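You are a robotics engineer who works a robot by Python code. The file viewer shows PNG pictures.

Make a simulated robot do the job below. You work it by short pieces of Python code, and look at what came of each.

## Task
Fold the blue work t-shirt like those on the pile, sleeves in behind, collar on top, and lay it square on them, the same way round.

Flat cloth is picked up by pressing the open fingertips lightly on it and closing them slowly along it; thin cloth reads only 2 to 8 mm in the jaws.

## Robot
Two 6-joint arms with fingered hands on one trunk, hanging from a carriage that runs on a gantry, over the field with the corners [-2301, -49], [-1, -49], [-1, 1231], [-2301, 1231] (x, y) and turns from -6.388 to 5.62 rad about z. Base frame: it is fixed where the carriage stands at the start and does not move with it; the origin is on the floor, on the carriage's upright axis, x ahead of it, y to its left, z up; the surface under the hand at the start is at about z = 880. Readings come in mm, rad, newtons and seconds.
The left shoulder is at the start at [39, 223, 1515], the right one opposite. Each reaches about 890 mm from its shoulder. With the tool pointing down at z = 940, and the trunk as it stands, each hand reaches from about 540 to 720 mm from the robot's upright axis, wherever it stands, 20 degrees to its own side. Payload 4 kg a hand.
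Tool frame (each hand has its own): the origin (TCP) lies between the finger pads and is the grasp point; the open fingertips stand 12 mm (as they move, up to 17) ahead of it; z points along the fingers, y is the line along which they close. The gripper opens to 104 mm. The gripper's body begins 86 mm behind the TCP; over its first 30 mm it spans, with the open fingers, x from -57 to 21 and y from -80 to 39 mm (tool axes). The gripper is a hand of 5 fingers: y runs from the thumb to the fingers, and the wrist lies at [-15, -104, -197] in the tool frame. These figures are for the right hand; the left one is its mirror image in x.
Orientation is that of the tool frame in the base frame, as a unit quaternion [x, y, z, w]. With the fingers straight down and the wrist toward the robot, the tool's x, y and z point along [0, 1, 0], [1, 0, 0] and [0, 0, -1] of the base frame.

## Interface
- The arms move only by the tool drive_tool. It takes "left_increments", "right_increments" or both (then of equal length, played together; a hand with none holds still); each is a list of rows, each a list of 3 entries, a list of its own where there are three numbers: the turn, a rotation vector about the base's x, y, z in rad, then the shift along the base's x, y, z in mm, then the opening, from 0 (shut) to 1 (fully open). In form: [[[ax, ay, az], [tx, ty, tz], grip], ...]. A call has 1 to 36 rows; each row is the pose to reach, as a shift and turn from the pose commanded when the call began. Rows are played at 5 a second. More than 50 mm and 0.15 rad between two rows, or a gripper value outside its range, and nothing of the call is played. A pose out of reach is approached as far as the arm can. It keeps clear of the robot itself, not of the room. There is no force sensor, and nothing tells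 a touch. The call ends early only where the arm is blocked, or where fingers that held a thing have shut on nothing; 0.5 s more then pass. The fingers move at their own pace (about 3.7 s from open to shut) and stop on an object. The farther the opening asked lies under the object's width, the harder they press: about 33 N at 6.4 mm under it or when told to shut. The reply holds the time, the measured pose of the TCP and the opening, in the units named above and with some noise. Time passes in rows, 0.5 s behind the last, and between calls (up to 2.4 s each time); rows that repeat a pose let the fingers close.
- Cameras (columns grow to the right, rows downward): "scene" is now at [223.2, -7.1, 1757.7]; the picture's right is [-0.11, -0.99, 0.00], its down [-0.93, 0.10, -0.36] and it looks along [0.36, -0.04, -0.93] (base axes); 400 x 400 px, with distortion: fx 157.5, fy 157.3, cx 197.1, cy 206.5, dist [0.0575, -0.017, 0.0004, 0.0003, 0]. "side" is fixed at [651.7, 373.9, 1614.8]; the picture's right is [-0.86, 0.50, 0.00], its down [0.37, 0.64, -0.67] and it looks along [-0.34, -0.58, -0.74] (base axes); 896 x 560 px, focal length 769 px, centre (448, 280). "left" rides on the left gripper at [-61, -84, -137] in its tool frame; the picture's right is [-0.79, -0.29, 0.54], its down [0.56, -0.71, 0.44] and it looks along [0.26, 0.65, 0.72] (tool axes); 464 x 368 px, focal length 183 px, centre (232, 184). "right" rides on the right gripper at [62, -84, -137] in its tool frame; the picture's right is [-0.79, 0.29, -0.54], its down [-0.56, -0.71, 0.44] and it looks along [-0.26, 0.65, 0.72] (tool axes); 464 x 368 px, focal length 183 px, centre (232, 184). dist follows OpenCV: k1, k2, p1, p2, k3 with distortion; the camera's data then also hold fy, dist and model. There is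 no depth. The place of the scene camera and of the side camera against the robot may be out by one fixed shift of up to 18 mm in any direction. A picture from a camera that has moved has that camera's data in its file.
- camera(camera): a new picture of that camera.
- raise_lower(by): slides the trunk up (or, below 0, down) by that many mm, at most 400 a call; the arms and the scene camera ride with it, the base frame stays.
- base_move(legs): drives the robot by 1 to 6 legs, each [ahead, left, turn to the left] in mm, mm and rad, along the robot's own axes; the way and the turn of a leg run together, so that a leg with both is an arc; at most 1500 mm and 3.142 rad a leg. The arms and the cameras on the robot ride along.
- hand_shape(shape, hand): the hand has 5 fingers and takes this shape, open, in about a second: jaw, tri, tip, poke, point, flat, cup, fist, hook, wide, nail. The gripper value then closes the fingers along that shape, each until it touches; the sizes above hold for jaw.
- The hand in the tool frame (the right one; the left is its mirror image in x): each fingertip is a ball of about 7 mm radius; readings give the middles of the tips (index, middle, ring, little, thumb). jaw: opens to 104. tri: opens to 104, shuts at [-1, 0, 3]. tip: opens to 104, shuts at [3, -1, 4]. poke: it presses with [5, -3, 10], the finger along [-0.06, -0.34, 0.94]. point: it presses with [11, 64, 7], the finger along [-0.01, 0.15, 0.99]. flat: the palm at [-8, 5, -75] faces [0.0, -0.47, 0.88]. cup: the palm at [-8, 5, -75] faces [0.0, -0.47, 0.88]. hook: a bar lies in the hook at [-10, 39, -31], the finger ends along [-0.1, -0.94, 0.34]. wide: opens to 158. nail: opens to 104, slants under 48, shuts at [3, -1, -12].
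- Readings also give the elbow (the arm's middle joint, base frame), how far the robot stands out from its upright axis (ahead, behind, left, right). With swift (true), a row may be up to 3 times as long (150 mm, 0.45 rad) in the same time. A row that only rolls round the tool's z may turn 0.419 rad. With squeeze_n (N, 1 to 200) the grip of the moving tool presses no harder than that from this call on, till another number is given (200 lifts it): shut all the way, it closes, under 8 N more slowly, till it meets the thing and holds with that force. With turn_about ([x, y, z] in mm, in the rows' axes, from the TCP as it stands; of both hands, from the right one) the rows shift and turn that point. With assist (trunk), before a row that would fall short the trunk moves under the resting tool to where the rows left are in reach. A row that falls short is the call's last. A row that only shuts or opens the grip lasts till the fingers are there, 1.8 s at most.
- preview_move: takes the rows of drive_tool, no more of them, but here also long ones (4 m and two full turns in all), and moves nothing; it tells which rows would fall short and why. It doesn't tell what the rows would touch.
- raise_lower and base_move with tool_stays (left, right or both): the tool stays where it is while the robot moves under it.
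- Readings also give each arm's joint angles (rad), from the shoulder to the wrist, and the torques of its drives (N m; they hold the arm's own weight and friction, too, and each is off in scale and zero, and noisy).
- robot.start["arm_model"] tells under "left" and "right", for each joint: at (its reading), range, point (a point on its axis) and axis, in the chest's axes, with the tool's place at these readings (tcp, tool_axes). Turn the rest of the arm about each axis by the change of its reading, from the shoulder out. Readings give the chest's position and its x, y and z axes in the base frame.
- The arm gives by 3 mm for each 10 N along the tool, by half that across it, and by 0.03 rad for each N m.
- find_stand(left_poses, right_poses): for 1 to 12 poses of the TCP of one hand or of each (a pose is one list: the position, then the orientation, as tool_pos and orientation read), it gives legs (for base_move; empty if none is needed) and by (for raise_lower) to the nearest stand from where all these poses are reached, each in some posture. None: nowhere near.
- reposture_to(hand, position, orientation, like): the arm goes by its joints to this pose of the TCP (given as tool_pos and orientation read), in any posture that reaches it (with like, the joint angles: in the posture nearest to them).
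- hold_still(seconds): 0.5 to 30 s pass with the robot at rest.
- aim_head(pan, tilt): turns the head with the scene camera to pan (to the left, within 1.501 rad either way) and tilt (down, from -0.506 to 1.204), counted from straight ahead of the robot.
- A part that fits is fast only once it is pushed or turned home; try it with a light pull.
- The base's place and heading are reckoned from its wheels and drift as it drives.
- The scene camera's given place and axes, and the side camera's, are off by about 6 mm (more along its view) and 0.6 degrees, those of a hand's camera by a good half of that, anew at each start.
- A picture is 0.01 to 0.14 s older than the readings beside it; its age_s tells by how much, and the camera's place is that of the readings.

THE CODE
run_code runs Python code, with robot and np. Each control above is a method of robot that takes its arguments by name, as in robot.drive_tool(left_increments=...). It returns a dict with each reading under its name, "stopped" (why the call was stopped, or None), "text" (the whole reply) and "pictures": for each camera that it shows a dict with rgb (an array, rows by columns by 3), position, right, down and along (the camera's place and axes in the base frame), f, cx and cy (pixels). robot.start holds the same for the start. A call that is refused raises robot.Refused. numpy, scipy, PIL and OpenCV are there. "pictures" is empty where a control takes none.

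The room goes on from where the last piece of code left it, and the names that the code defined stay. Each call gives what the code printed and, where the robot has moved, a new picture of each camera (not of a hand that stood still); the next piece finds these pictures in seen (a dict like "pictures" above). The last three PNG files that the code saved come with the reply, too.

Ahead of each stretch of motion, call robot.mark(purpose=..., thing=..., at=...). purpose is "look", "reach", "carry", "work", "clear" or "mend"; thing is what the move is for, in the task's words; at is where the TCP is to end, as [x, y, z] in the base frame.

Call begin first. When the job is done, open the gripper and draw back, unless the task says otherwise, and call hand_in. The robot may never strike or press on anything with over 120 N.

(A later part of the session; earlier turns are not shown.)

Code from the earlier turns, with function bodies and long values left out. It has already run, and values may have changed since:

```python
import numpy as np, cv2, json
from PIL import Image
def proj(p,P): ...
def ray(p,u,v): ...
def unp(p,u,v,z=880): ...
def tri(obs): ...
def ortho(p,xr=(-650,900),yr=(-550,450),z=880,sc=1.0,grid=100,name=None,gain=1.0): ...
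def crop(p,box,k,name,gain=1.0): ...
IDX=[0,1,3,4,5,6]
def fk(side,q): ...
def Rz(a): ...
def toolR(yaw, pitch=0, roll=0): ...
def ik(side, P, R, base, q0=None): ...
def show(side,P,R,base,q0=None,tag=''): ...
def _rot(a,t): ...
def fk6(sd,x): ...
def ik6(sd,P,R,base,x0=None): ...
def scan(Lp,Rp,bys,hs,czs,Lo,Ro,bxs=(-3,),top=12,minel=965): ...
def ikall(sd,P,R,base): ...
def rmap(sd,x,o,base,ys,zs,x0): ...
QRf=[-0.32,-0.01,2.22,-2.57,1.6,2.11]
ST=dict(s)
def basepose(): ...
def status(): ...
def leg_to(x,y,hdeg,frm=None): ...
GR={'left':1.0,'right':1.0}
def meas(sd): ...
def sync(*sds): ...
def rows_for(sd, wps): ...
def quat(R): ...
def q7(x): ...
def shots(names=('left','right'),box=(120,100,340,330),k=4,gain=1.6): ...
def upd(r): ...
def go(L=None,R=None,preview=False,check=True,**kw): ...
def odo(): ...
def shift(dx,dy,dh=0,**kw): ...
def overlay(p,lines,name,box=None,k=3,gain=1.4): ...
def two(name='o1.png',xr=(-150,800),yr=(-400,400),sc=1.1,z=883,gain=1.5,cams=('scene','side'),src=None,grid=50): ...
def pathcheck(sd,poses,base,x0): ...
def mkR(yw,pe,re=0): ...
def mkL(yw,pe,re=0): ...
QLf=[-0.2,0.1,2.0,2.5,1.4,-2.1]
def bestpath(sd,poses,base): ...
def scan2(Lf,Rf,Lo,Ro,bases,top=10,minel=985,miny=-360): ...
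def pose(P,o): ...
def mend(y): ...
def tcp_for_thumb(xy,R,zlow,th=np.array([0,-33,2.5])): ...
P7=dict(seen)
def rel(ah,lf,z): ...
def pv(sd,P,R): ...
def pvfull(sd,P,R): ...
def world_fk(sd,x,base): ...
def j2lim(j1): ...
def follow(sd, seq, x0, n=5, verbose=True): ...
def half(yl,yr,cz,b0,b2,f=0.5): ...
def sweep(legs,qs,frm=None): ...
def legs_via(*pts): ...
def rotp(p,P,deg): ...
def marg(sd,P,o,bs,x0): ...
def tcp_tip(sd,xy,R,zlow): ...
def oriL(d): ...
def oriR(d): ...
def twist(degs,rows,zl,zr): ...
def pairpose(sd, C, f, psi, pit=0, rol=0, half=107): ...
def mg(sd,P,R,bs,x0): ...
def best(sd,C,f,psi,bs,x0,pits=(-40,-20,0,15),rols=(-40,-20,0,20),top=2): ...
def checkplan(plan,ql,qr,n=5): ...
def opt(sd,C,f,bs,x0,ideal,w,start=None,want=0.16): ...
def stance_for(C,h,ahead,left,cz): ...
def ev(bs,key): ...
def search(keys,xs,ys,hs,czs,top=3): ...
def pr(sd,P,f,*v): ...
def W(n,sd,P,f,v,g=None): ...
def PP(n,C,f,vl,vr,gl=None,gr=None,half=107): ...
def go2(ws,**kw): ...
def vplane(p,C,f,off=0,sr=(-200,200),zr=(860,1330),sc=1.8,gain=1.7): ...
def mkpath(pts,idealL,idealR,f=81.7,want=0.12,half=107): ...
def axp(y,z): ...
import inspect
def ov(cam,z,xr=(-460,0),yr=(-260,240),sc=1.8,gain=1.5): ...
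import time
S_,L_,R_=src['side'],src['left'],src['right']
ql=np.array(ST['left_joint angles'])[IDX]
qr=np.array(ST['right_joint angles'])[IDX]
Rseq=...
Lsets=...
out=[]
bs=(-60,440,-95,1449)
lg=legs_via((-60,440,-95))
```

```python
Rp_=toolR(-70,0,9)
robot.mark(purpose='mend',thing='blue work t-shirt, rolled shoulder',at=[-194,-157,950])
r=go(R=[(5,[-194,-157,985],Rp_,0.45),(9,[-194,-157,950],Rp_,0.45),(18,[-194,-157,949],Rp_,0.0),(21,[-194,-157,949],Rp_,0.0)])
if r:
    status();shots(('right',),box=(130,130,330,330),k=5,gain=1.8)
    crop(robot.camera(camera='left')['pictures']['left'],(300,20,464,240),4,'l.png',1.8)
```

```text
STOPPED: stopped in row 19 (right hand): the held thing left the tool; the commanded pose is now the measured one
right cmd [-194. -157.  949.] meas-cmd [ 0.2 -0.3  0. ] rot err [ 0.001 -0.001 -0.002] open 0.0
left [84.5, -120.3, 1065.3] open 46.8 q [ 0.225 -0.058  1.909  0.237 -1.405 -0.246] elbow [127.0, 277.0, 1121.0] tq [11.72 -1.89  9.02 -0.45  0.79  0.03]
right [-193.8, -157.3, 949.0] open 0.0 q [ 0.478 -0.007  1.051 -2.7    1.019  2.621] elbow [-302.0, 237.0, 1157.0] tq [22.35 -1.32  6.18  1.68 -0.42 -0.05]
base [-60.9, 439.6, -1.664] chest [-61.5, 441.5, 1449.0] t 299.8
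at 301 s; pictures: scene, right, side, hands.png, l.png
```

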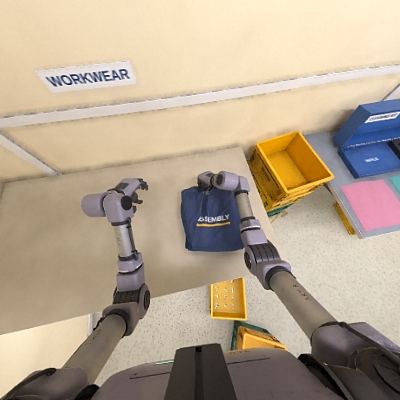

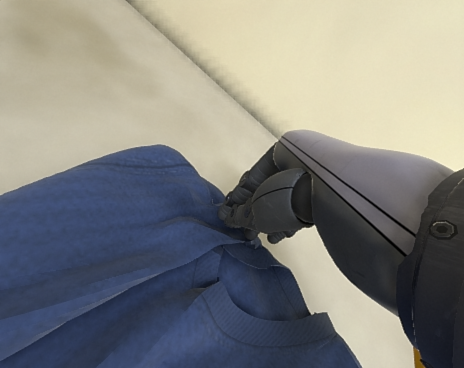

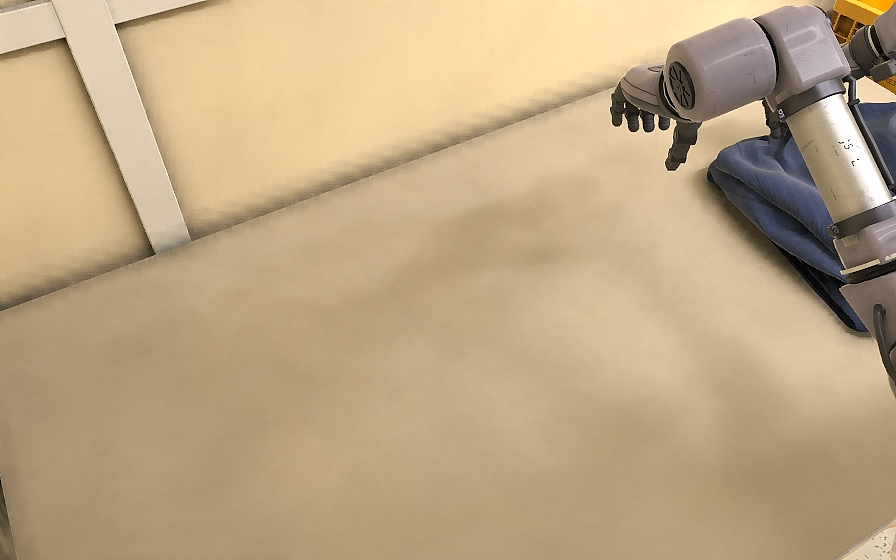

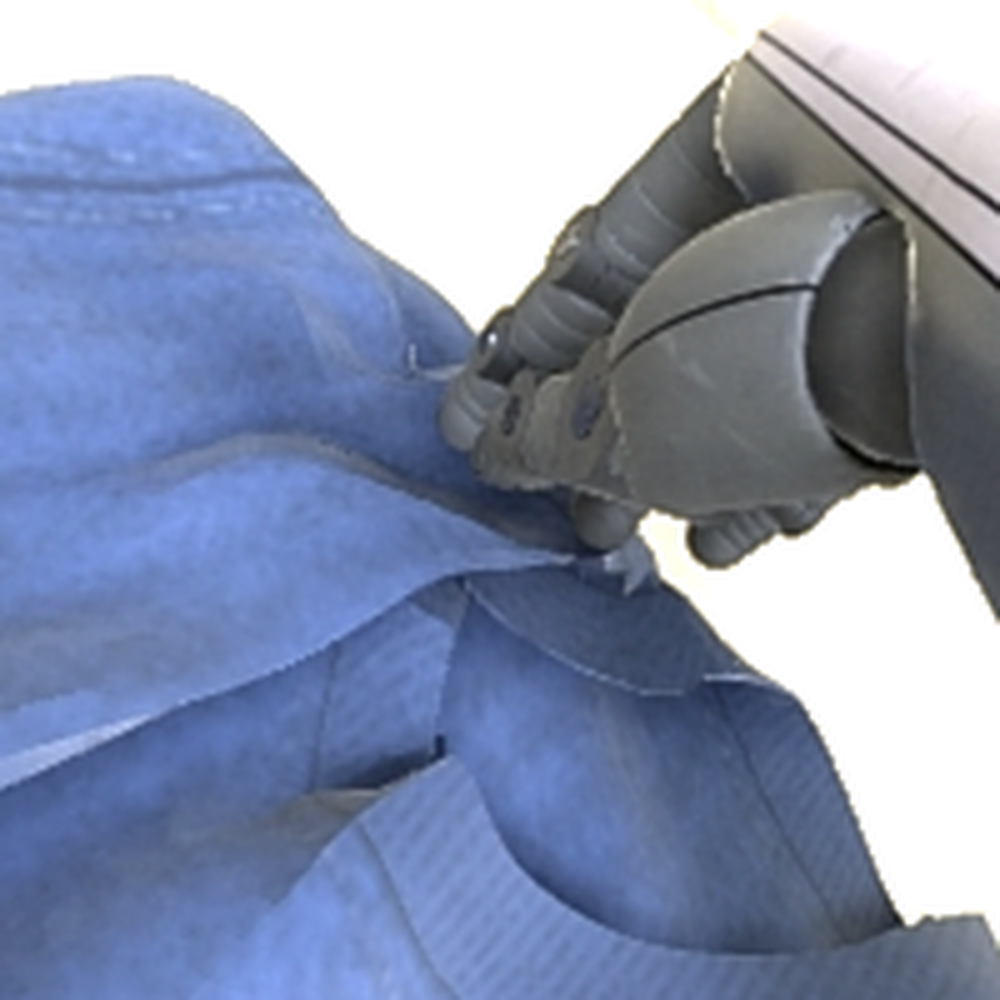

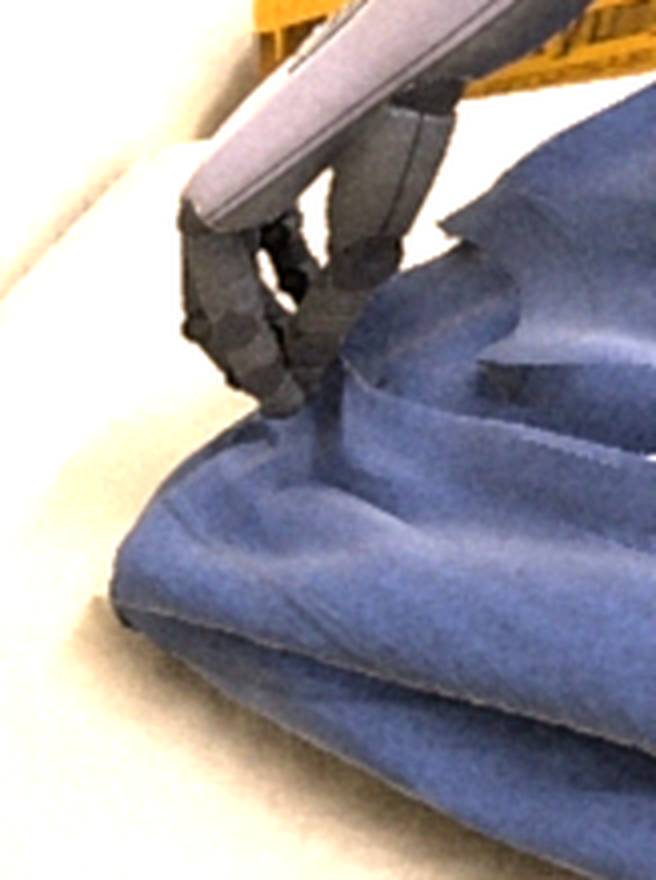

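```python
GR['right']=0.0
robot.mark(purpose='mend',thing='blue work t-shirt, rolled shoulder',at=[-190,-160,935])
r=go(R=[(3,[-193,-160,972],Rp_,0.12),(9,[-190,-163,972],Rp_,0.52),(11,[-190,-163,960],Rp_,0.52),(14,[-190,-163,935],Rp_,0.52)])
if r:
    status();shots(('right',),box=(130,130,330,330),k=5,gain=1.8)
    crop(robot.camera(camera='left')['pictures']['left'],(300,20,464,240),4,'l.png',1.8)
```

```text
right cmd [-190. -163.  935.] meas-cmd [-0.4 -0.7  1.5] rot err [ 0.001 -0.001 -0.002] open 52.7
left [84.4, -120.5, 1065.5] open 46.8 q [ 0.225 -0.059  1.909  0.237 -1.405 -0.246] elbow [127.0, 277.0, 1121.0] tq [11.13 -1.92  8.67 -0.37  0.86  0.06]
right [-190.4, -163.7, 936.5] open 52.7 q [ 0.504 -0.014  0.963 -2.691  0.963  2.595] elbow [-300.0, 230.0, 1163.0] tq [21.72 -0.8   5.54  1.11 -0.43 -0.09]
base [-60.9, 439.6, -1.664] chest [-61.5, 441.4, 1449.1] t 306.5
at 306 s; pictures: scene, right, side, hands.png, l.png
```

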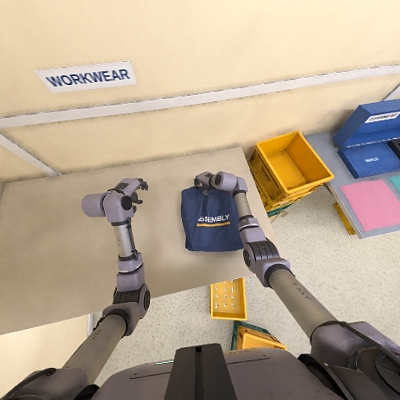

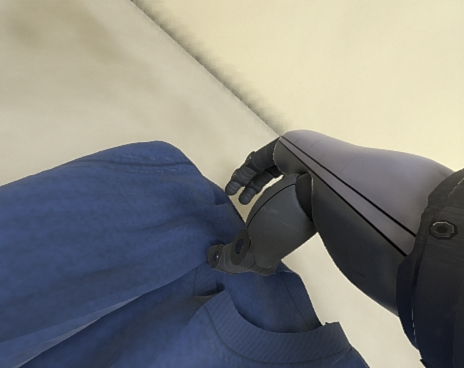

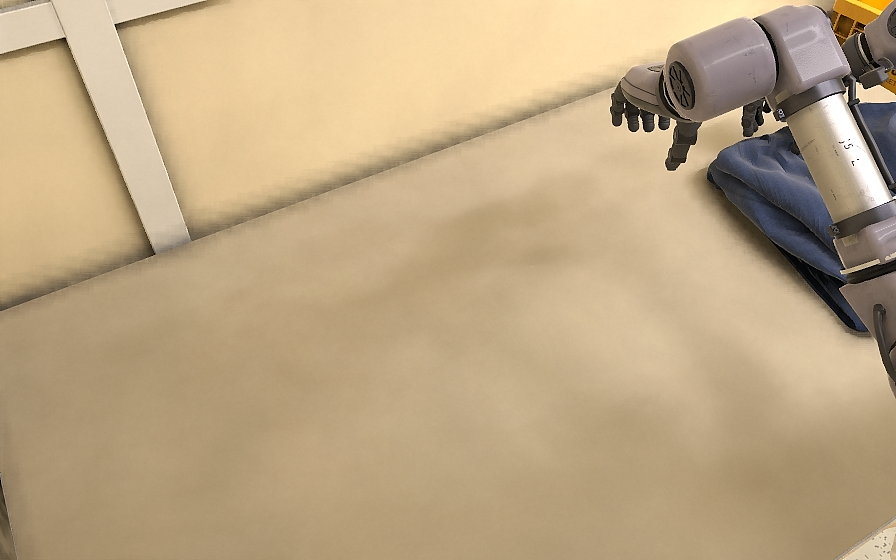

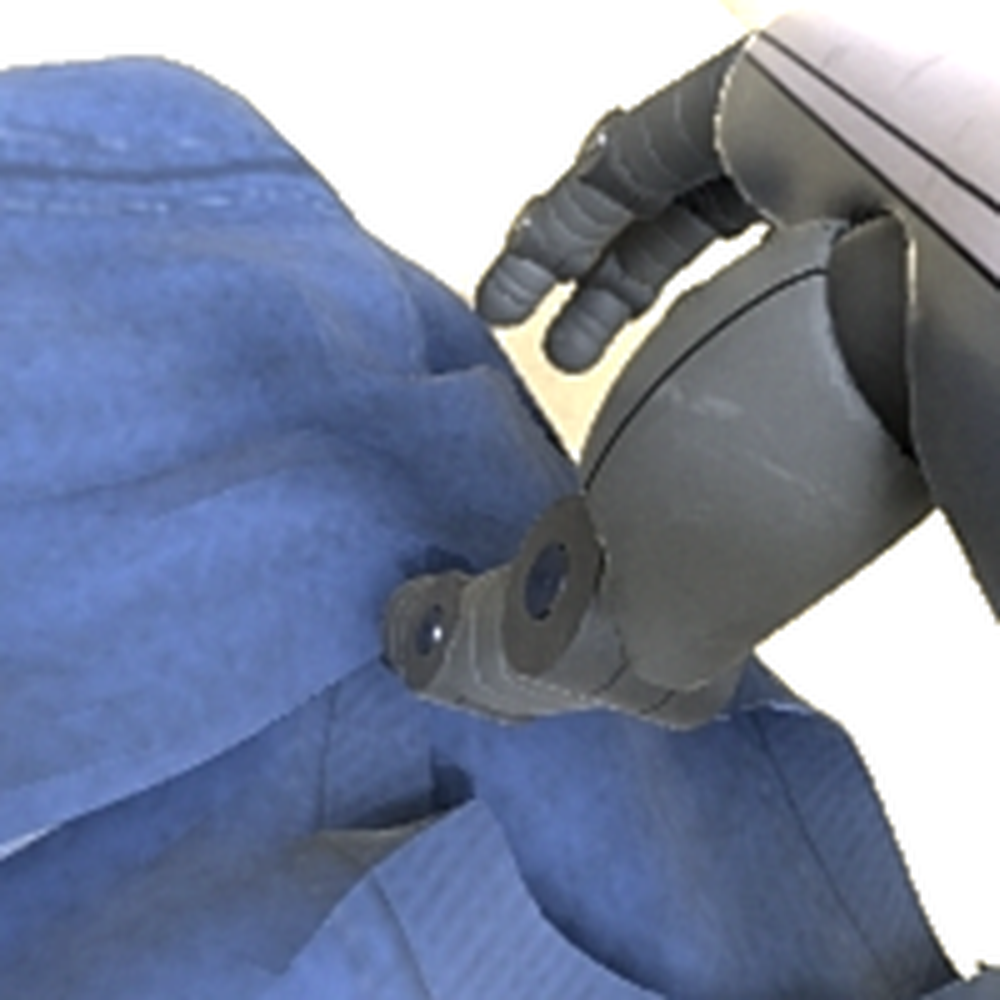

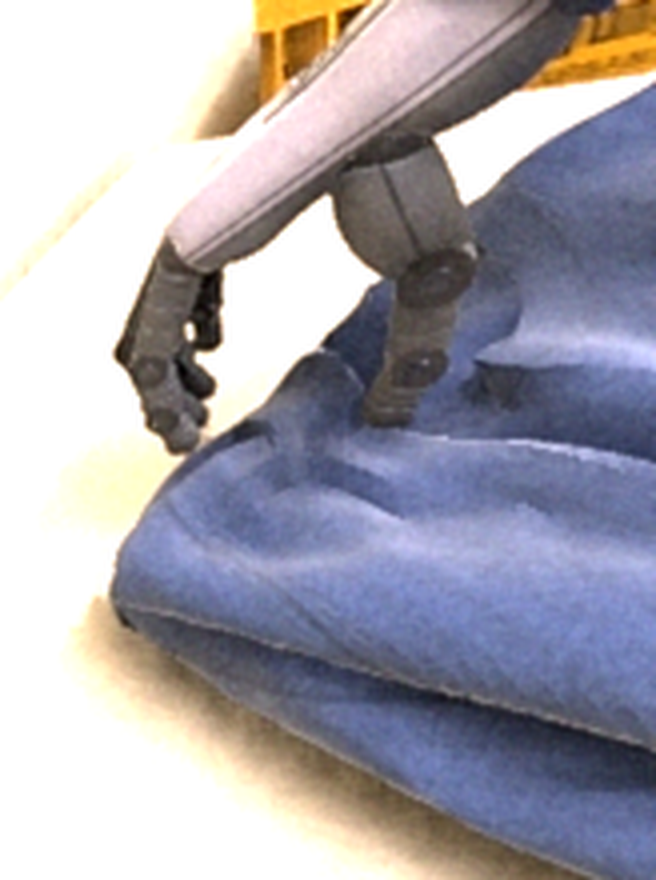

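```python
r=go(R=[(11,[-184,-162,935],Rp_,0.0),(14,[-184,-162,935],Rp_,0.0)])
if r:
    status();shots(('right',),box=(130,130,330,330),k=5,gain=1.8)
    crop(robot.camera(camera='left')['pictures']['left'],(300,20,464,240),4,'l.png',1.8)
```

```text
right cmd [-184. -162.  935.] meas-cmd [-0.3 -0.5  0.1] rot err [ 0.001 -0.001 -0.002] open 8.6
left [84.4, -120.3, 1065.4] open 46.8 q [ 0.225 -0.058  1.909  0.237 -1.405 -0.246] elbow [127.0, 277.0, 1121.0] tq [11.53 -2.29  8.69 -0.47  0.77  0.04]
right [-184.3, -162.5, 935.1] open 8.6 q [ 0.501 -0.026  0.969 -2.705  0.958  2.601] elbow [-296.0, 231.0, 1162.0] tq [22.69 -1.77  5.8   1.59 -0.43 -0.11]
base [-60.9, 439.6, -1.664] chest [-61.5, 441.5, 1449.0] t 311.1
at 311 s; pictures: scene, right, side, hands.png, l.png
```

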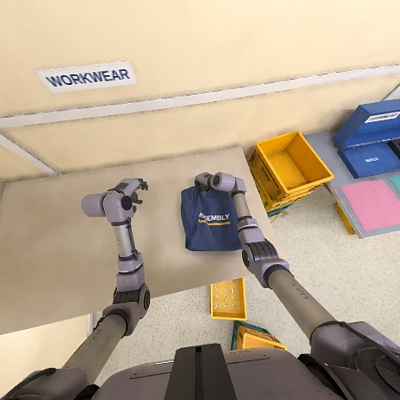

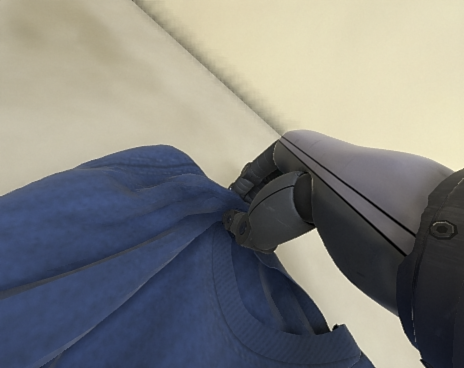

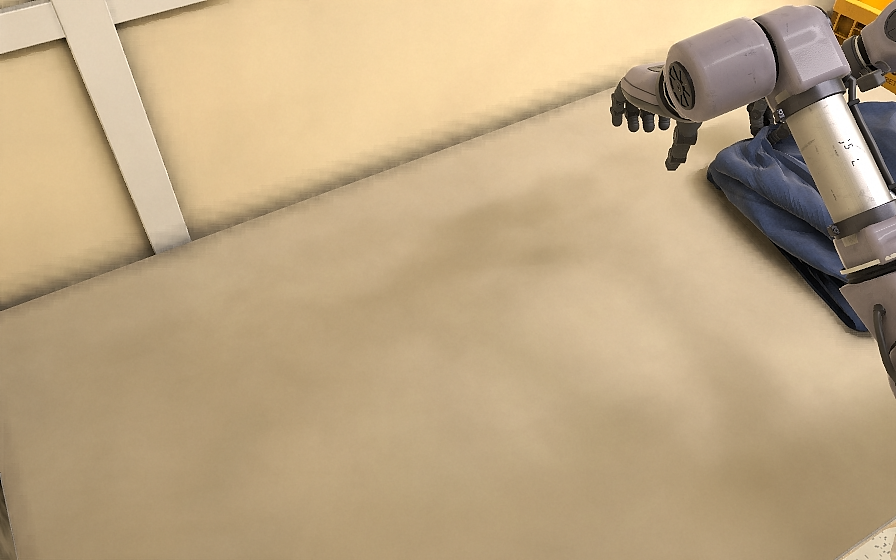

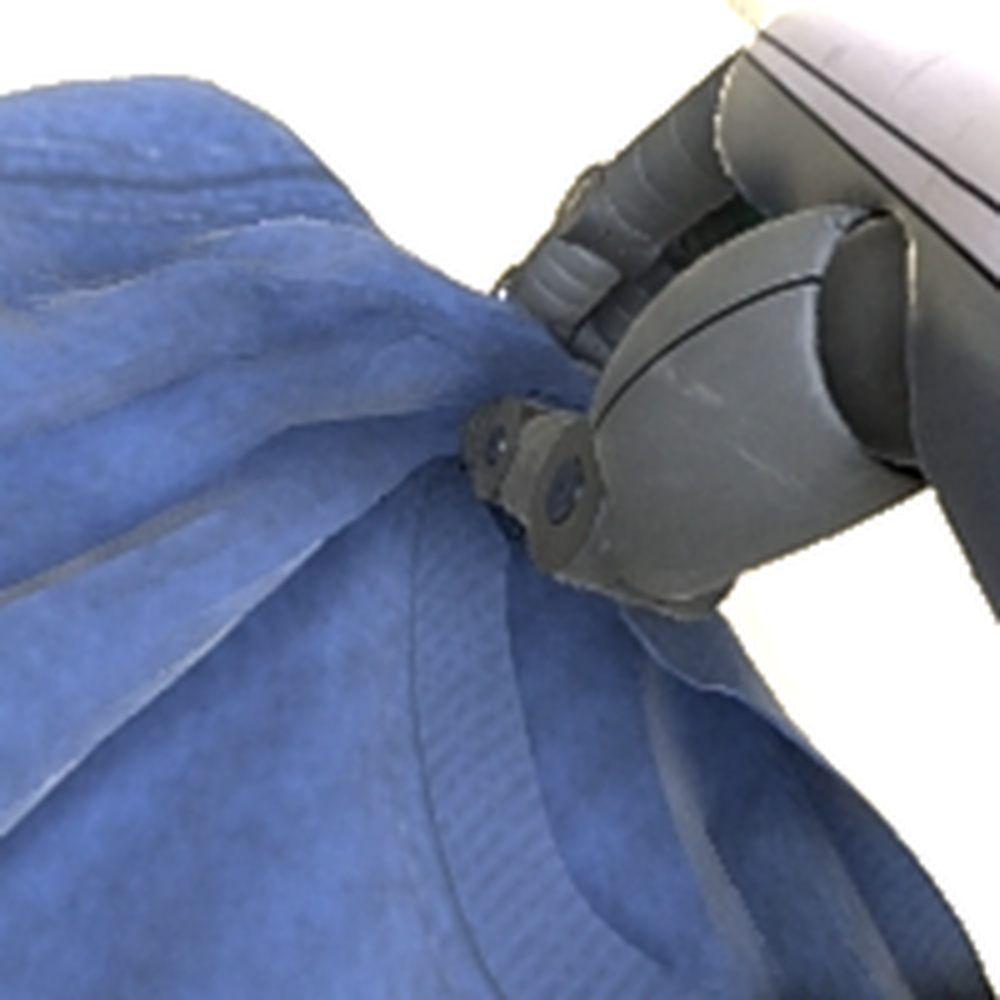

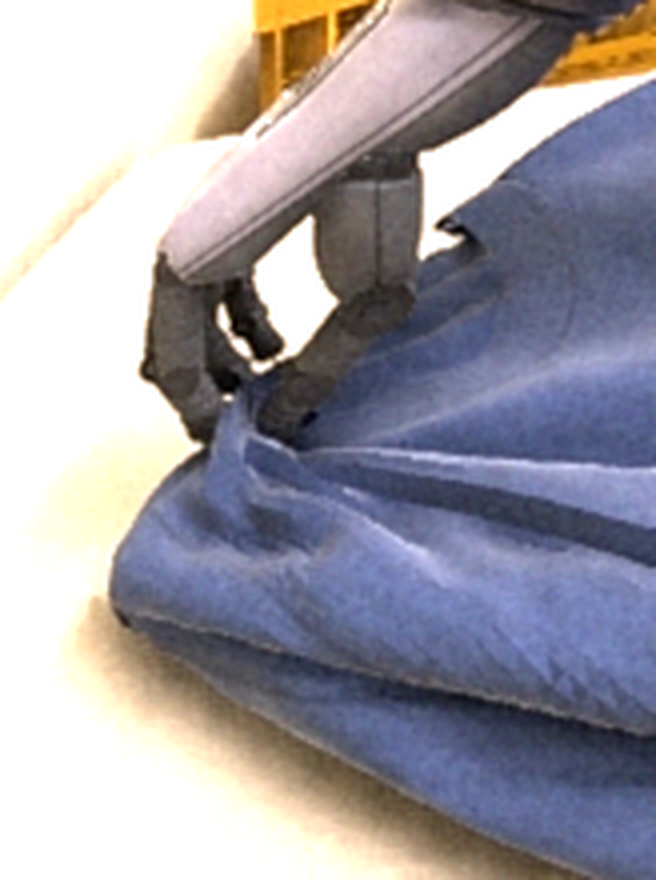

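```python
robot.mark(purpose='mend',thing='blue work t-shirt, rolled shoulder',at=[-205,-85,1085])
r=go(R=[(4,[-186,-150,975],toolR(-68,3,8),0.0),(12,[-205,-85,1085],toolR(-64,10,6),0.0)])
if r:
    status()
    src={k:robot.camera(camera=k)['pictures'][k] for k in ('scene','side','left','right')}
    crop(src['side'],(660,20,896,340),3,'sd.png',1.7)
    crop(src['left'],(280,0,464,280),4,'l.png',1.8)
    crop(src['right'],(0,110,400,368),3,'r.png',1.8)
```

```text
right cmd [-205.  -85. 1085.] meas-cmd [ 0.5  0.7 -0.2] rot err [-0.005  0.004  0.001] open 7.9
left [84.5, -120.3, 1065.3] open 46.8 q [ 0.227 -0.058  1.909  0.237 -1.405 -0.246] elbow [127.0, 277.0, 1121.0] tq [11.87 -2.28  8.64 -0.53  0.79 -0.1 ]
right [-204.5, -84.3, 1084.8] open 7.9 q [ 0.264  0.084  1.761 -2.595  1.326  2.707] elbow [-327.0, 307.0, 1126.0] tq [17.98 -0.44  5.1   1.42 -0.57 -0.07]
base [-60.9, 439.6, -1.664] chest [-61.5, 441.5, 1449.0] t 314.0
at 315 s; pictures: scene, right, side, sd.png, l.png, r.png
```

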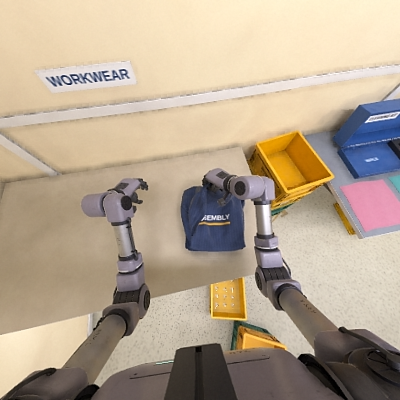

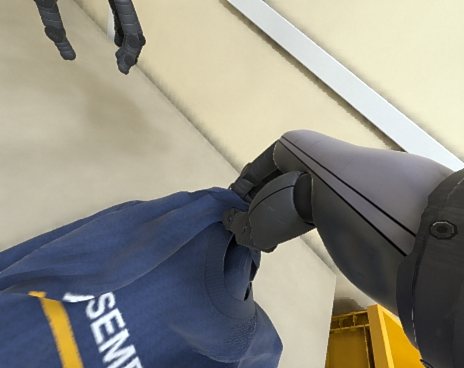

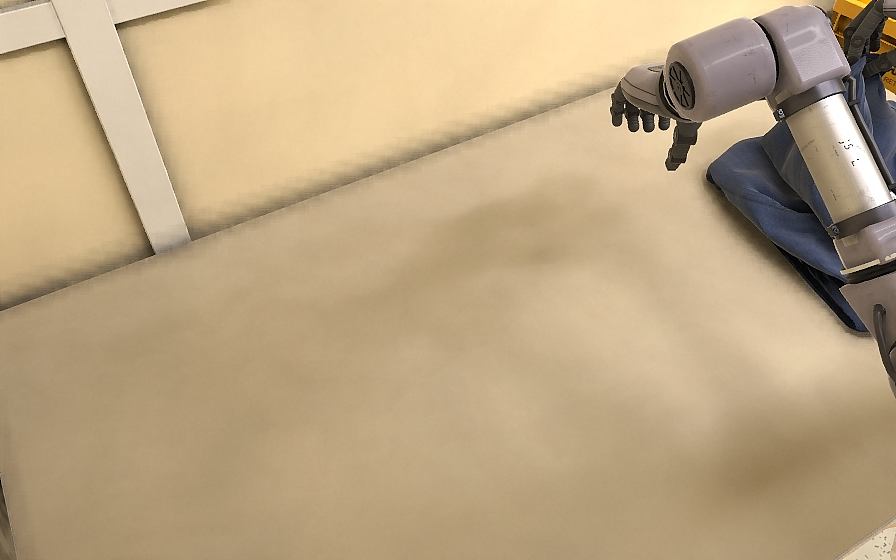

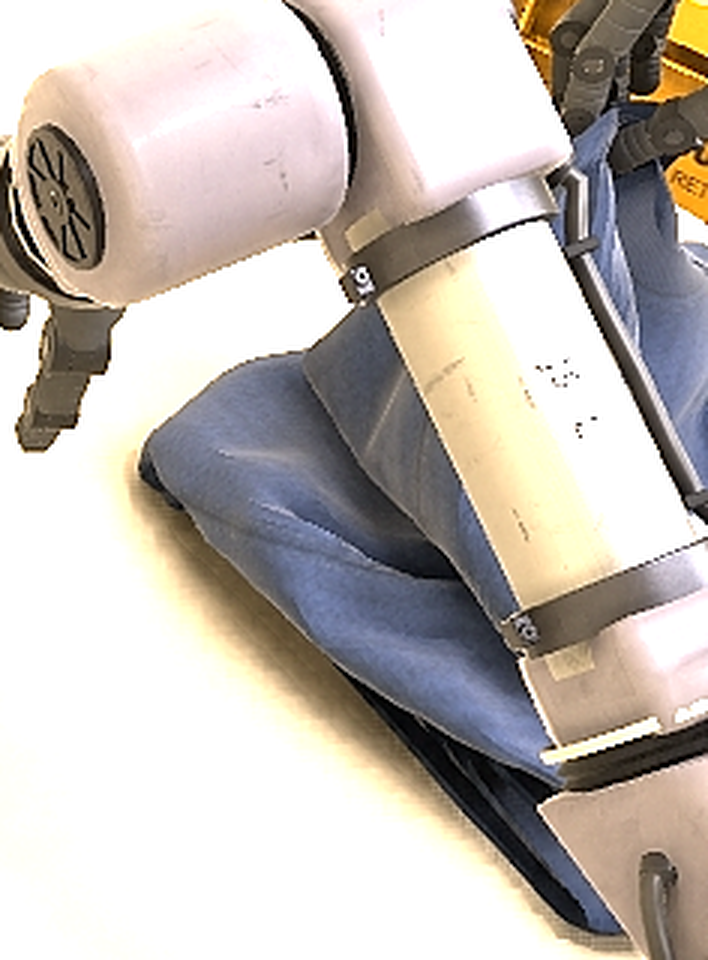

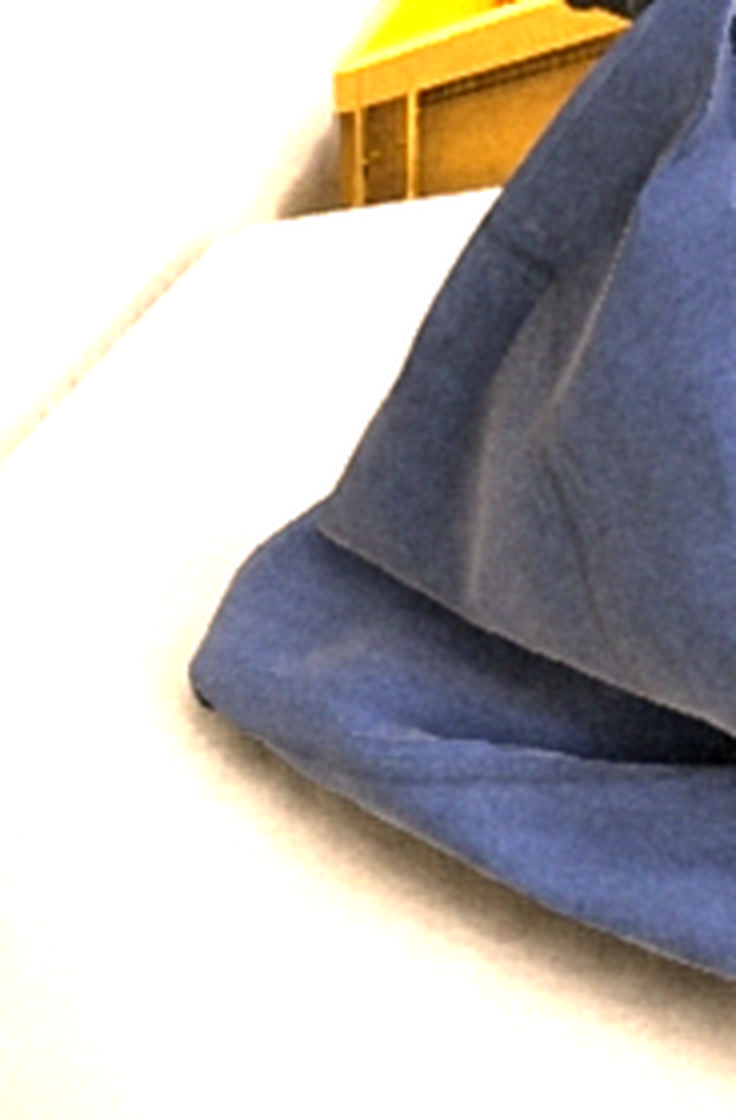

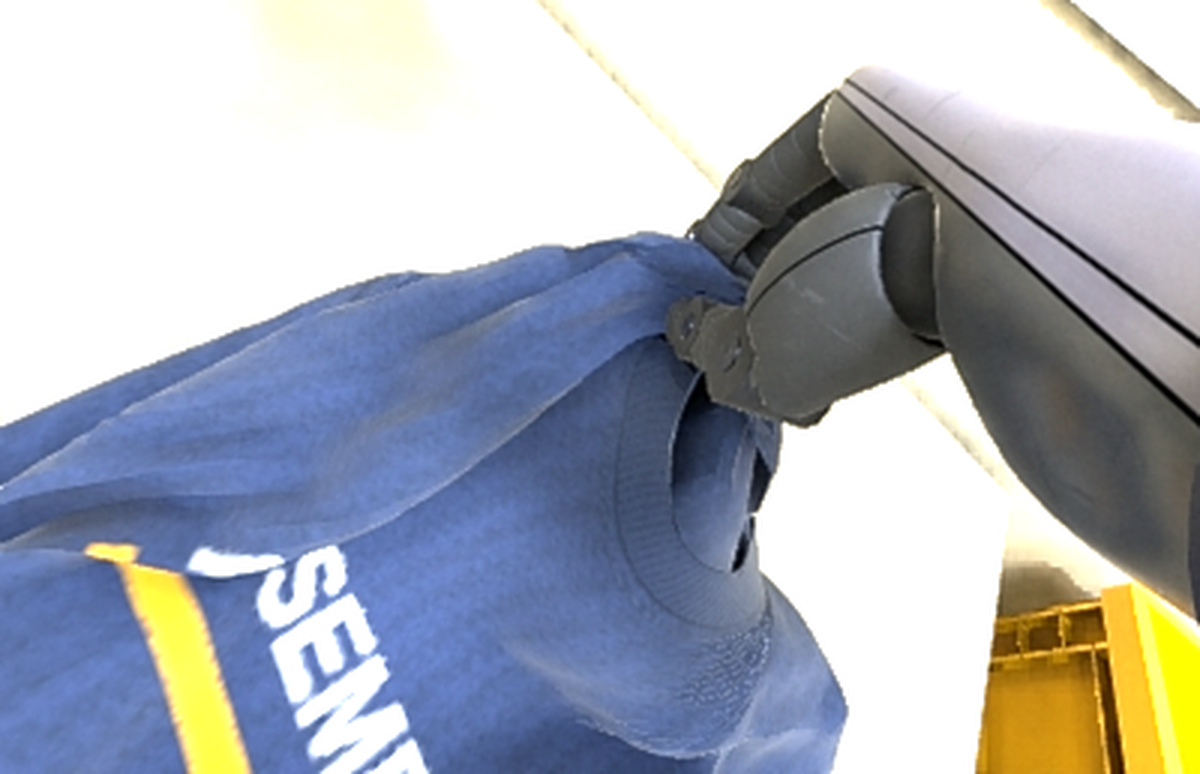

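```python
b=basepose();ql=np.array(ST['left_joint angles'])[IDX]
Pt=[-10,-80,1010];Rt=toolR(-165,15,0)
sol=ikall('left',Pt,Rt,b)
for x,m,W_ in sol: print(x.round(2),round(m,2),2*(x[1]-j2lim(x[0])),W_[2:].round().tolist())
xf=[s_[0] for s_ in sol if s_[0][4]>0][0]
for t in np.linspace(0,1,11):
    p,R=world_fk('left',ql*(1-t)+xf*t,b);print(round(t,1),p.round(),(p+R@[-61,-84,-137]).round())
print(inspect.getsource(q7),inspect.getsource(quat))
Image.fromarray(np.hstack([ov('left',935),ov('side',935)])).save('o2.png')
```

```text
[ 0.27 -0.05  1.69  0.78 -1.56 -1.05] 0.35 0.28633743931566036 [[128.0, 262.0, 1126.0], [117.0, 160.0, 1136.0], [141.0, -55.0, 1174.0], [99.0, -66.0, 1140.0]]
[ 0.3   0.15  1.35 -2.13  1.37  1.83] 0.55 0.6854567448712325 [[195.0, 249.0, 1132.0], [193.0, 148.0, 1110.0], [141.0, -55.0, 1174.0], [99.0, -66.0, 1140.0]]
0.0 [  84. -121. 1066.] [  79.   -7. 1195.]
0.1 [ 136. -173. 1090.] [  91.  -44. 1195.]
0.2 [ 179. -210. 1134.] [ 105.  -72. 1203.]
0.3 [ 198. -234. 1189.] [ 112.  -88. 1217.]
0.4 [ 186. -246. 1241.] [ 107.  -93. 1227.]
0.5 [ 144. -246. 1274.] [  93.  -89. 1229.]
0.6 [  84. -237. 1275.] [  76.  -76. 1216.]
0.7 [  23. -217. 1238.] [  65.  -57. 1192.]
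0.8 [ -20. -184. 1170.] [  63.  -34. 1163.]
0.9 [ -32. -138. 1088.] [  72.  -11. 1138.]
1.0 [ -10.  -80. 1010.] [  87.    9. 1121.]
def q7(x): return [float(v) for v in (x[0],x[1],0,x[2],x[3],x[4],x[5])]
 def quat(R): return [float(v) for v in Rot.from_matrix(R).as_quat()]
at 315 s; pictures: o2.png
```

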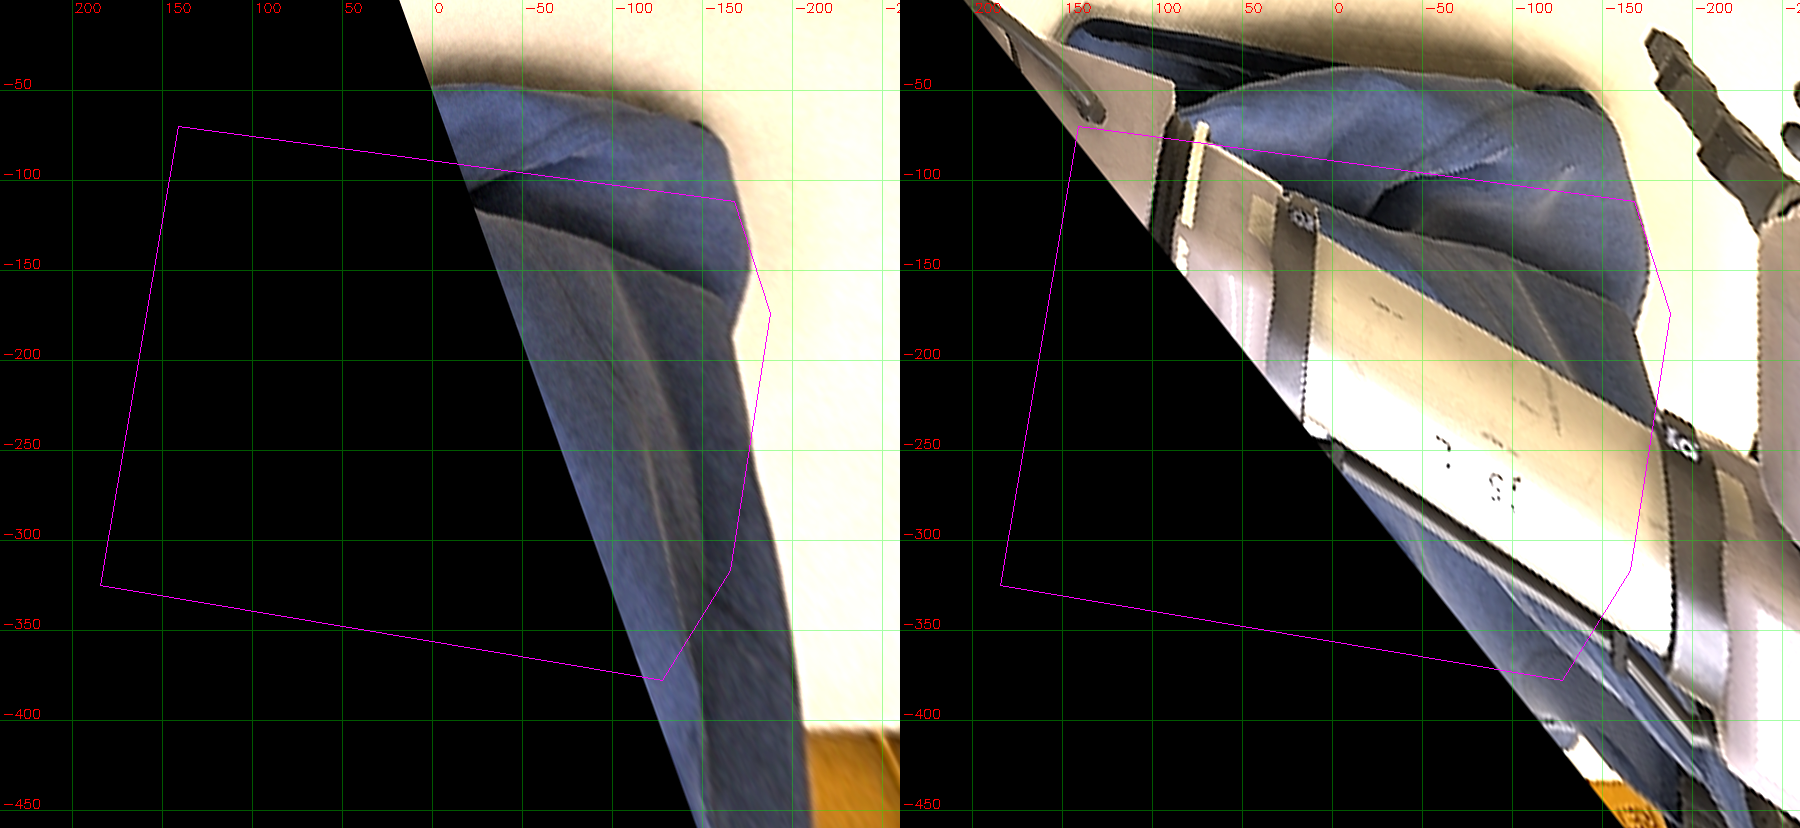

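```python
crop(src['scene'],(200,80,400,400),3,'sc.png',1.2)
crop(P7['scene'],(200,100,400,400),3,'c1.png',1.2)
ortho(src['scene'],xr=(-1500,0),yr=(-450,600),z=880,sc=0.6,name='o1.png',gain=1.2)
print(r['text'])
```

```text
t: 314.0
left_tool_pos: [84.5, -120.3, 1065.3]
left_orientation: [0.976, -0.202, -0.056, 0.057]
left_opening: 46.8
left_shape: jaw
left_fingertips: [[-8.6, 29.7, 4.2], [10.0, 29.9, 4.0], [28.7, 30.4, 0.1], [50.7, 31.3, -11.9], [-0.1, -31.6, 2.8]]
left_joint angles: [0.227, -0.058, 0.0, 1.909, 0.237, -1.405, -0.246]
left_joint torques: [11.87, -2.28, -0.11, 8.64, -0.53, 0.79, -0.1]
left_elbow: [127.0, 277.0, 1121.0]
right_tool_pos: [-204.5, -84.3, 1084.8]
right_orientation: [0.97, 0.22, 0.068, 0.075]
right_opening: 7.9
right_shape: jaw
right_fingertips: [[6.9, 13.4, 3.8], [-9.0, 14.3, 4.1], [-26.4, 6.2, 0.3], [-44.5, 7.3, -12.7], [1.3, 0.4, -1.0]]
right_joint angles: [0.264, 0.084, 0.0, 1.761, -2.595, 1.326, 2.707]
right_joint torques: [17.98, -0.44, 0.13, 5.1, 1.42, -0.57, -0.07]
right_elbow: [-327.0, 307.0, 1126.0]
right joints allow a turn about the tool's z of: [0.175, -1.571]
trunk travel left (down, up): [-622.0, 178.0]
robot x, y, heading: [-60.9, 439.6, -1.664]
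stands out: [610.0, 90.0, 310.0, 300.0]
chest position: [-61.5, 441.5, 1449.0]
chest axes: [[-0.0918, -0.9958, 0.0], [0.9958, -0.0918, 0.0], [0.0, 0.0, 1.0]]
head pan, tilt: [-0.112, 1.201]
at 315 s; pictures: sc.png, c1.png, o1.png
```

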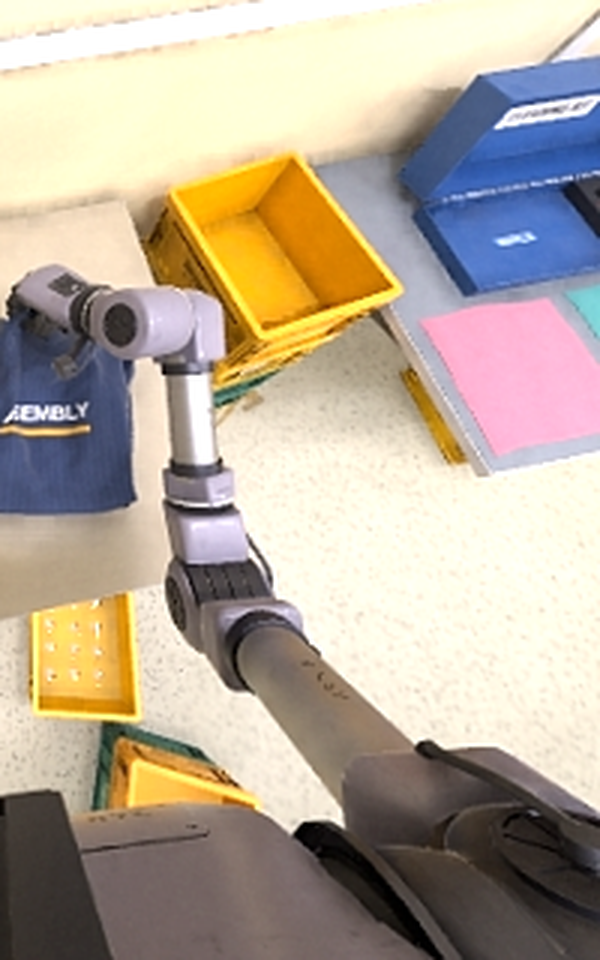

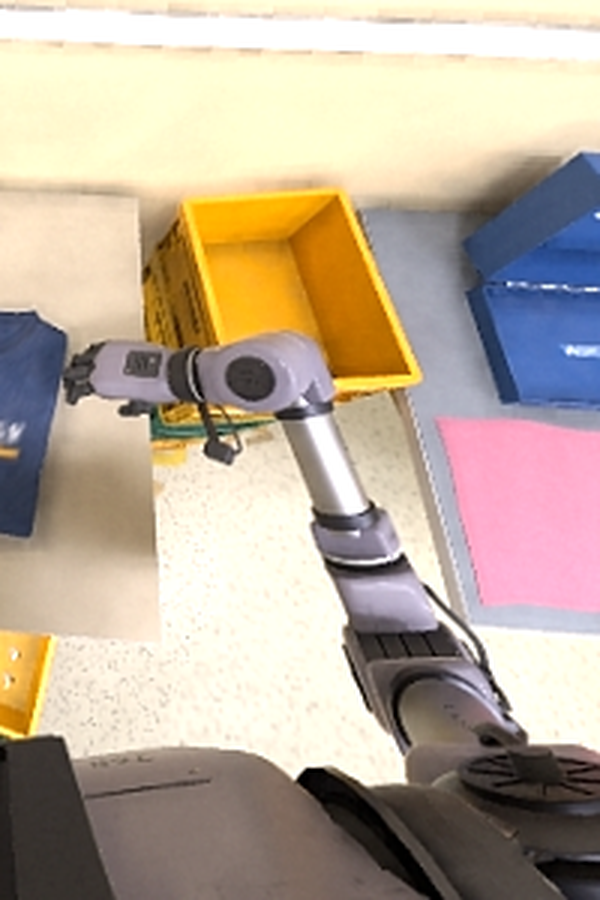

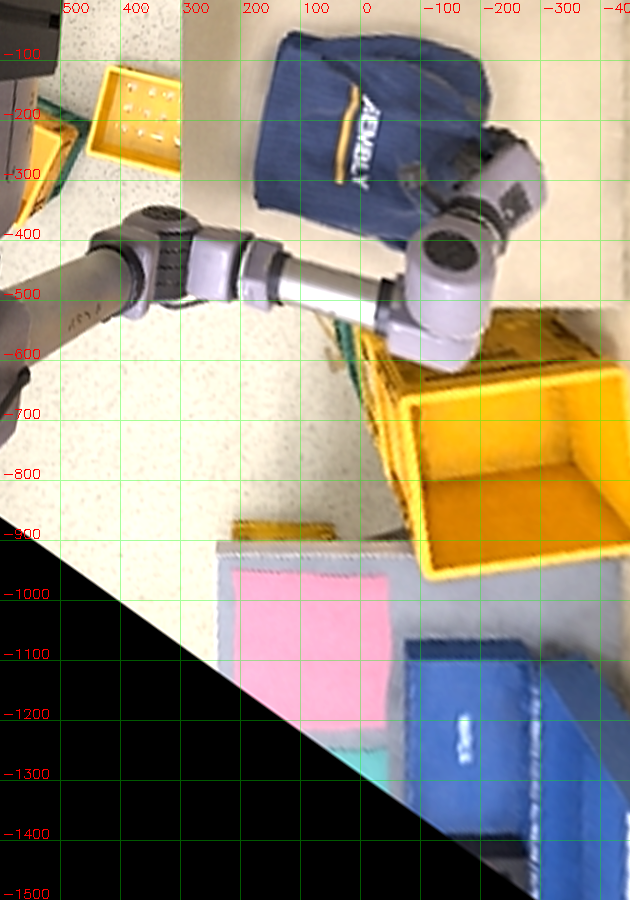

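```python
FU=-8.5;eu=np.array([np.cos(np.radians(FU)),np.sin(np.radians(FU))]);evv=np.array([eu[1],-eu[0]])
def UV(u,v,z): p=u*eu+v*evv;return [float(p[0]),float(p[1]),float(z)]
def toUV(p): return (round(float(np.dot(p[:2],eu))),round(float(np.dot(p[:2],evv))))
path=[(-350,925,10),(-300,1080,25),(-200,1250,45),(-200,1450,60),(-300,1440,60),(-88,1195,45),(-230,1130,35),(-342,935,15)]
def evalst(bs,psl,psr,rl=0,rr=0,verbose=False,xl=None,xr=None):
    res={}
    for sd,ps_,ro_,x0 in (('left',psl,rl,ql if xl is None else xl),('right',psr,rr,qr if xr is None else xr)):
        x=np.array(x0,float);ms=[]
        for u,z,pit in path:
            best=None
            for dp in (0,-12,12,-24,24):
                P,R=pairpose(sd,UV(u,10,z),FU,ps_,pit+dp,ro_,half=125)
                m,x2,W_=mg(sd,P,R,bs,x)
                if best is None or m>best[0]+0.03: best=(m,x2,dp,W_)
                if best[0]>0.2: break
            x=best[1];ms.append(round(float(best[0]),2))
            if verbose: print(sd[0],u,z,pit+best[2],round(best[0],2),x.round(2),best[3][2].round())
        res[sd]=ms
    return res
qr=np.array(ST['right_joint angles'])[IDX]
out=[];t0=time.time()
for h_ in (-10,-25,-40):
  for ah in (480,540):
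    for lat in (40,80,120):
      for cz in (1449,1540):
        C=np.array(UV(-350,10,0));v_=Rz(np.radians(h_))@np.array([ah,lat,0]);bs=(round(C[0]-v_[0]),round(C[1]-v_[1]),h_,cz)
        rs=evalst(bs,-35,10,0,8)
        out.append((min(rs['left']+rs['right']),ah,lat,bs,rs))
out.sort(key=lambda t:-t[0])
for o in out[:10]: print(o)
print(time.time()-t0)
```

```text
(0.04, 540, 80, (-871, 198, -25, 1449), {'left': [0.27, 0.22, 0.21, 0.25, 0.11, 0.41, 0.23, 0.25], 'right': [0.22, 0.16, 0.21, 0.16, 0.07, 0.04, 0.18, 0.22]})
(-0.34, 480, 40, (-827, 86, -10, 1540), {'left': [0.28, 0.2, 0.23, 0.2, -0.09, 0.32, 0.27, 0.2], 'right': [0.15, 0.1, -0.15, -0.01, -0.34, 0.05, 0.05, 0.25]})
(-0.35, 540, 120, (-888, 161, -25, 1449), {'left': [0.35, 0.35, 0.45, 0.43, 0.16, 0.51, 0.43, 0.34], 'right': [0.07, -0.04, 0.05, -0.03, -0.35, -0.12, 0.02, 0.06]})
(-0.4, 540, 40, (-886, 96, -10, 1540), {'left': [0.3, 0.23, 0.24, 0.23, 0.1, 0.34, 0.2, 0.25], 'right': [0.18, 0.09, -0.23, -0.4, -0.08, 0.15, 0.08, 0.23]})
(-0.41, 480, 120, (-833, 136, -25, 1540), {'left': [0.36, 0.35, 0.45, 0.23, -0.34, 0.42, 0.43, 0.35], 'right': [0.07, -0.05, -0.12, -0.3, -0.41, 0.14, -0.08, 0.08]})
(-0.42, 480, 80, (-816, 172, -25, 1540), {'left': [0.21, 0.22, 0.28, 0.27, -0.42, 0.41, 0.22, 0.26], 'right': [0.21, 0.13, 0.07, 0.02, -0.04, 0.21, 0.08, 0.22]})
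(-0.43, 540, 40, (-886, 96, -10, 1449), {'left': [0.22, 0.21, 0.21, 0.23, 0.13, 0.32, 0.22, 0.18], 'right': [0.12, -0.09, -0.43, 0.02, -0.21, 0.02, 0.06, 0.22]})
(-0.45, 480, 80, (-816, 172, -25, 1449), {'left': [0.25, 0.17, 0.21, 0.2, -0.45, 0.41, 0.28, 0.22], 'right': [0.18, 0.11, 0.01, 0.02, -0.04, 0.18, 0.03, 0.2]})
(-0.51, 540, 80, (-893, 57, -10, 1540), {'left': [0.37, 0.36, 0.39, 0.38, 0.2, 0.42, 0.38, 0.38], 'right': [0.05, -0.01, -0.47, -0.37, -0.51, -0.36, -0.41, 0.13]})
(-0.54, 480, 120, (-792, 258, -40, 1449), {'left': [0.31, 0.25, 0.26, 0.2, -0.54, 0.54, 0.27, 0.27], 'right': [0.1, 0.01, 0.09, 0.08, 0.16, 0.03, 0.07, 0.09]})
4.647053003311157
at 315 s; pictures: none, as the robot has not moved
```

```python
out=[]
for h_ in (-25,-30,-35):
  for ah in (530,560,590):
    for lat in (65,80,95):
      for cz in (1420,1460):
        C=np.array(UV(-350,10,0));v_=Rz(np.radians(h_))@np.array([ah,lat,0]);bs=(round(C[0]-v_[0]),round(C[1]-v_[1]),h_,cz)
        rs=evalst(bs,-35,8,0,8)
        out.append((min(rs['left']+rs['right']),ah,lat,bs,rs))
out.sort(key=lambda t:-t[0])
for o in out[:8]: print(o)
evalst(out[0][3],-35,8,0,8,verbose=True)
```

```text
(0.04, 530, 80, (-862, 193, -25, 1460), {'left': [0.28, 0.22, 0.32, 0.25, 0.09, 0.41, 0.22, 0.25], 'right': [0.19, 0.14, 0.15, 0.1, 0.04, 0.11, 0.13, 0.21]})
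(0.03, 530, 65, (-855, 207, -25, 1420), {'left': [0.17, 0.1, 0.25, 0.21, 0.03, 0.37, 0.3, 0.15], 'right': [0.27, 0.19, 0.14, 0.19, 0.14, 0.25, 0.19, 0.22]})
(0.03, 530, 95, (-854, 225, -30, 1420), {'left': [0.29, 0.24, 0.23, 0.26, 0.03, 0.45, 0.25, 0.26], 'right': [0.18, 0.1, 0.16, 0.11, 0.1, 0.04, 0.13, 0.17]})
(0.02, 530, 80, (-847, 238, -30, 1420), {'left': [0.21, 0.13, 0.28, 0.23, 0.02, 0.41, 0.33, 0.17], 'right': [0.22, 0.17, 0.21, 0.14, 0.14, 0.1, 0.19, 0.23]})
(0.0, 530, 80, (-862, 193, -25, 1420), {'left': [0.26, 0.22, 0.22, 0.25, 0.03, 0.41, 0.24, 0.24], 'right': [0.2, 0.1, 0.1, 0.15, 0.0, 0.22, 0.14, 0.18]})
(-0.04, 530, 95, (-868, 180, -25, 1460), {'left': [0.27, 0.23, 0.29, 0.31, 0.09, 0.45, 0.26, 0.25], 'right': [0.16, 0.06, 0.09, 0.02, -0.04, 0.03, 0.07, 0.15]})
(-0.05, 530, 65, (-855, 207, -25, 1460), {'left': [0.19, 0.11, 0.3, 0.21, -0.05, 0.37, 0.27, 0.17], 'right': [0.23, 0.19, 0.21, 0.18, 0.08, 0.18, 0.2, 0.27]})
(-0.05, 560, 65, (-883, 220, -25, 1420), {'left': [0.2, 0.19, 0.27, 0.21, 0.08, 0.37, 0.21, 0.17], 'right': [0.27, 0.2, 0.22, 0.21, 0.17, -0.05, 0.22, 0.24]})
l -350 925 -14 0.28 [ 0.19 -0.06  1.55  0.2  -1.35 -0.28] [-653.  320. 1129.]
l -300 1080 1 0.22 [ 0.29 -0.08  1.87  0.11 -1.53 -0.3 ] [-629.  299. 1140.]
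l -200 1250 33 0.32 [ 0.47 -0.09  1.95  0.03 -1.27 -0.45] [-579.  275. 1168.]
l -200 1450 60 0.25 [ 0.67 -0.15  2.11 -0.03 -1.18 -0.63] [-541.  231. 1212.]
l -300 1440 36 0.09 [ 0.84 -0.31  2.27 -0.22 -1.89 -0.58] [-536.  171. 1264.]
l -88 1195 45 0.41 [ 0.55  0.01  1.47  0.13 -0.67 -0.54] [-545.  295. 1181.]
l -230 1130 23 0.22 [ 0.3  -0.08  1.86  0.05 -1.18 -0.42] [-625.  297. 1142.]
l -342 935 -9 0.25 [ 0.17 -0.07  1.6   0.17 -1.3  -0.3 ] [-663.  320. 1126.]
r -350 925 10 0.19 [ 0.23 -0.08  1.21 -2.67  0.74  2.52] [-810.  -45. 1133.]
r -300 1080 25 0.14 [ 0.27 -0.13  1.53 -2.71  0.82  2.61] [-794.  -37. 1139.]
r -200 1250 45 0.15 [ 0.54 -0.19  1.44 -2.69  0.64  2.6 ] [-713.  -50. 1185.]
r -200 1450 72 0.1 [ 0.66 -0.26  1.54 -2.55  0.4   2.45] [-677.  -41. 1215.]
r -300 1440 60 0.04 [ 0.53 -0.22  2.03 -2.82  0.94  2.8 ] [-710.  -41. 1186.]
r -88 1195 33 0.11 [ 1.05 -0.18  0.41 -2.44  0.34  2.35] [-614.  -99. 1317.]
r -230 1130 35 0.13 [ 0.42 -0.16  1.34 -2.63  0.62  2.52] [-747.  -46. 1162.]
r -342 935 15 0.21 [ 0.21 -0.09  1.22 -2.6   0.66  2.45] [-816.  -40. 1131.]
at 315 s; pictures: none, as the robot has not moved
```

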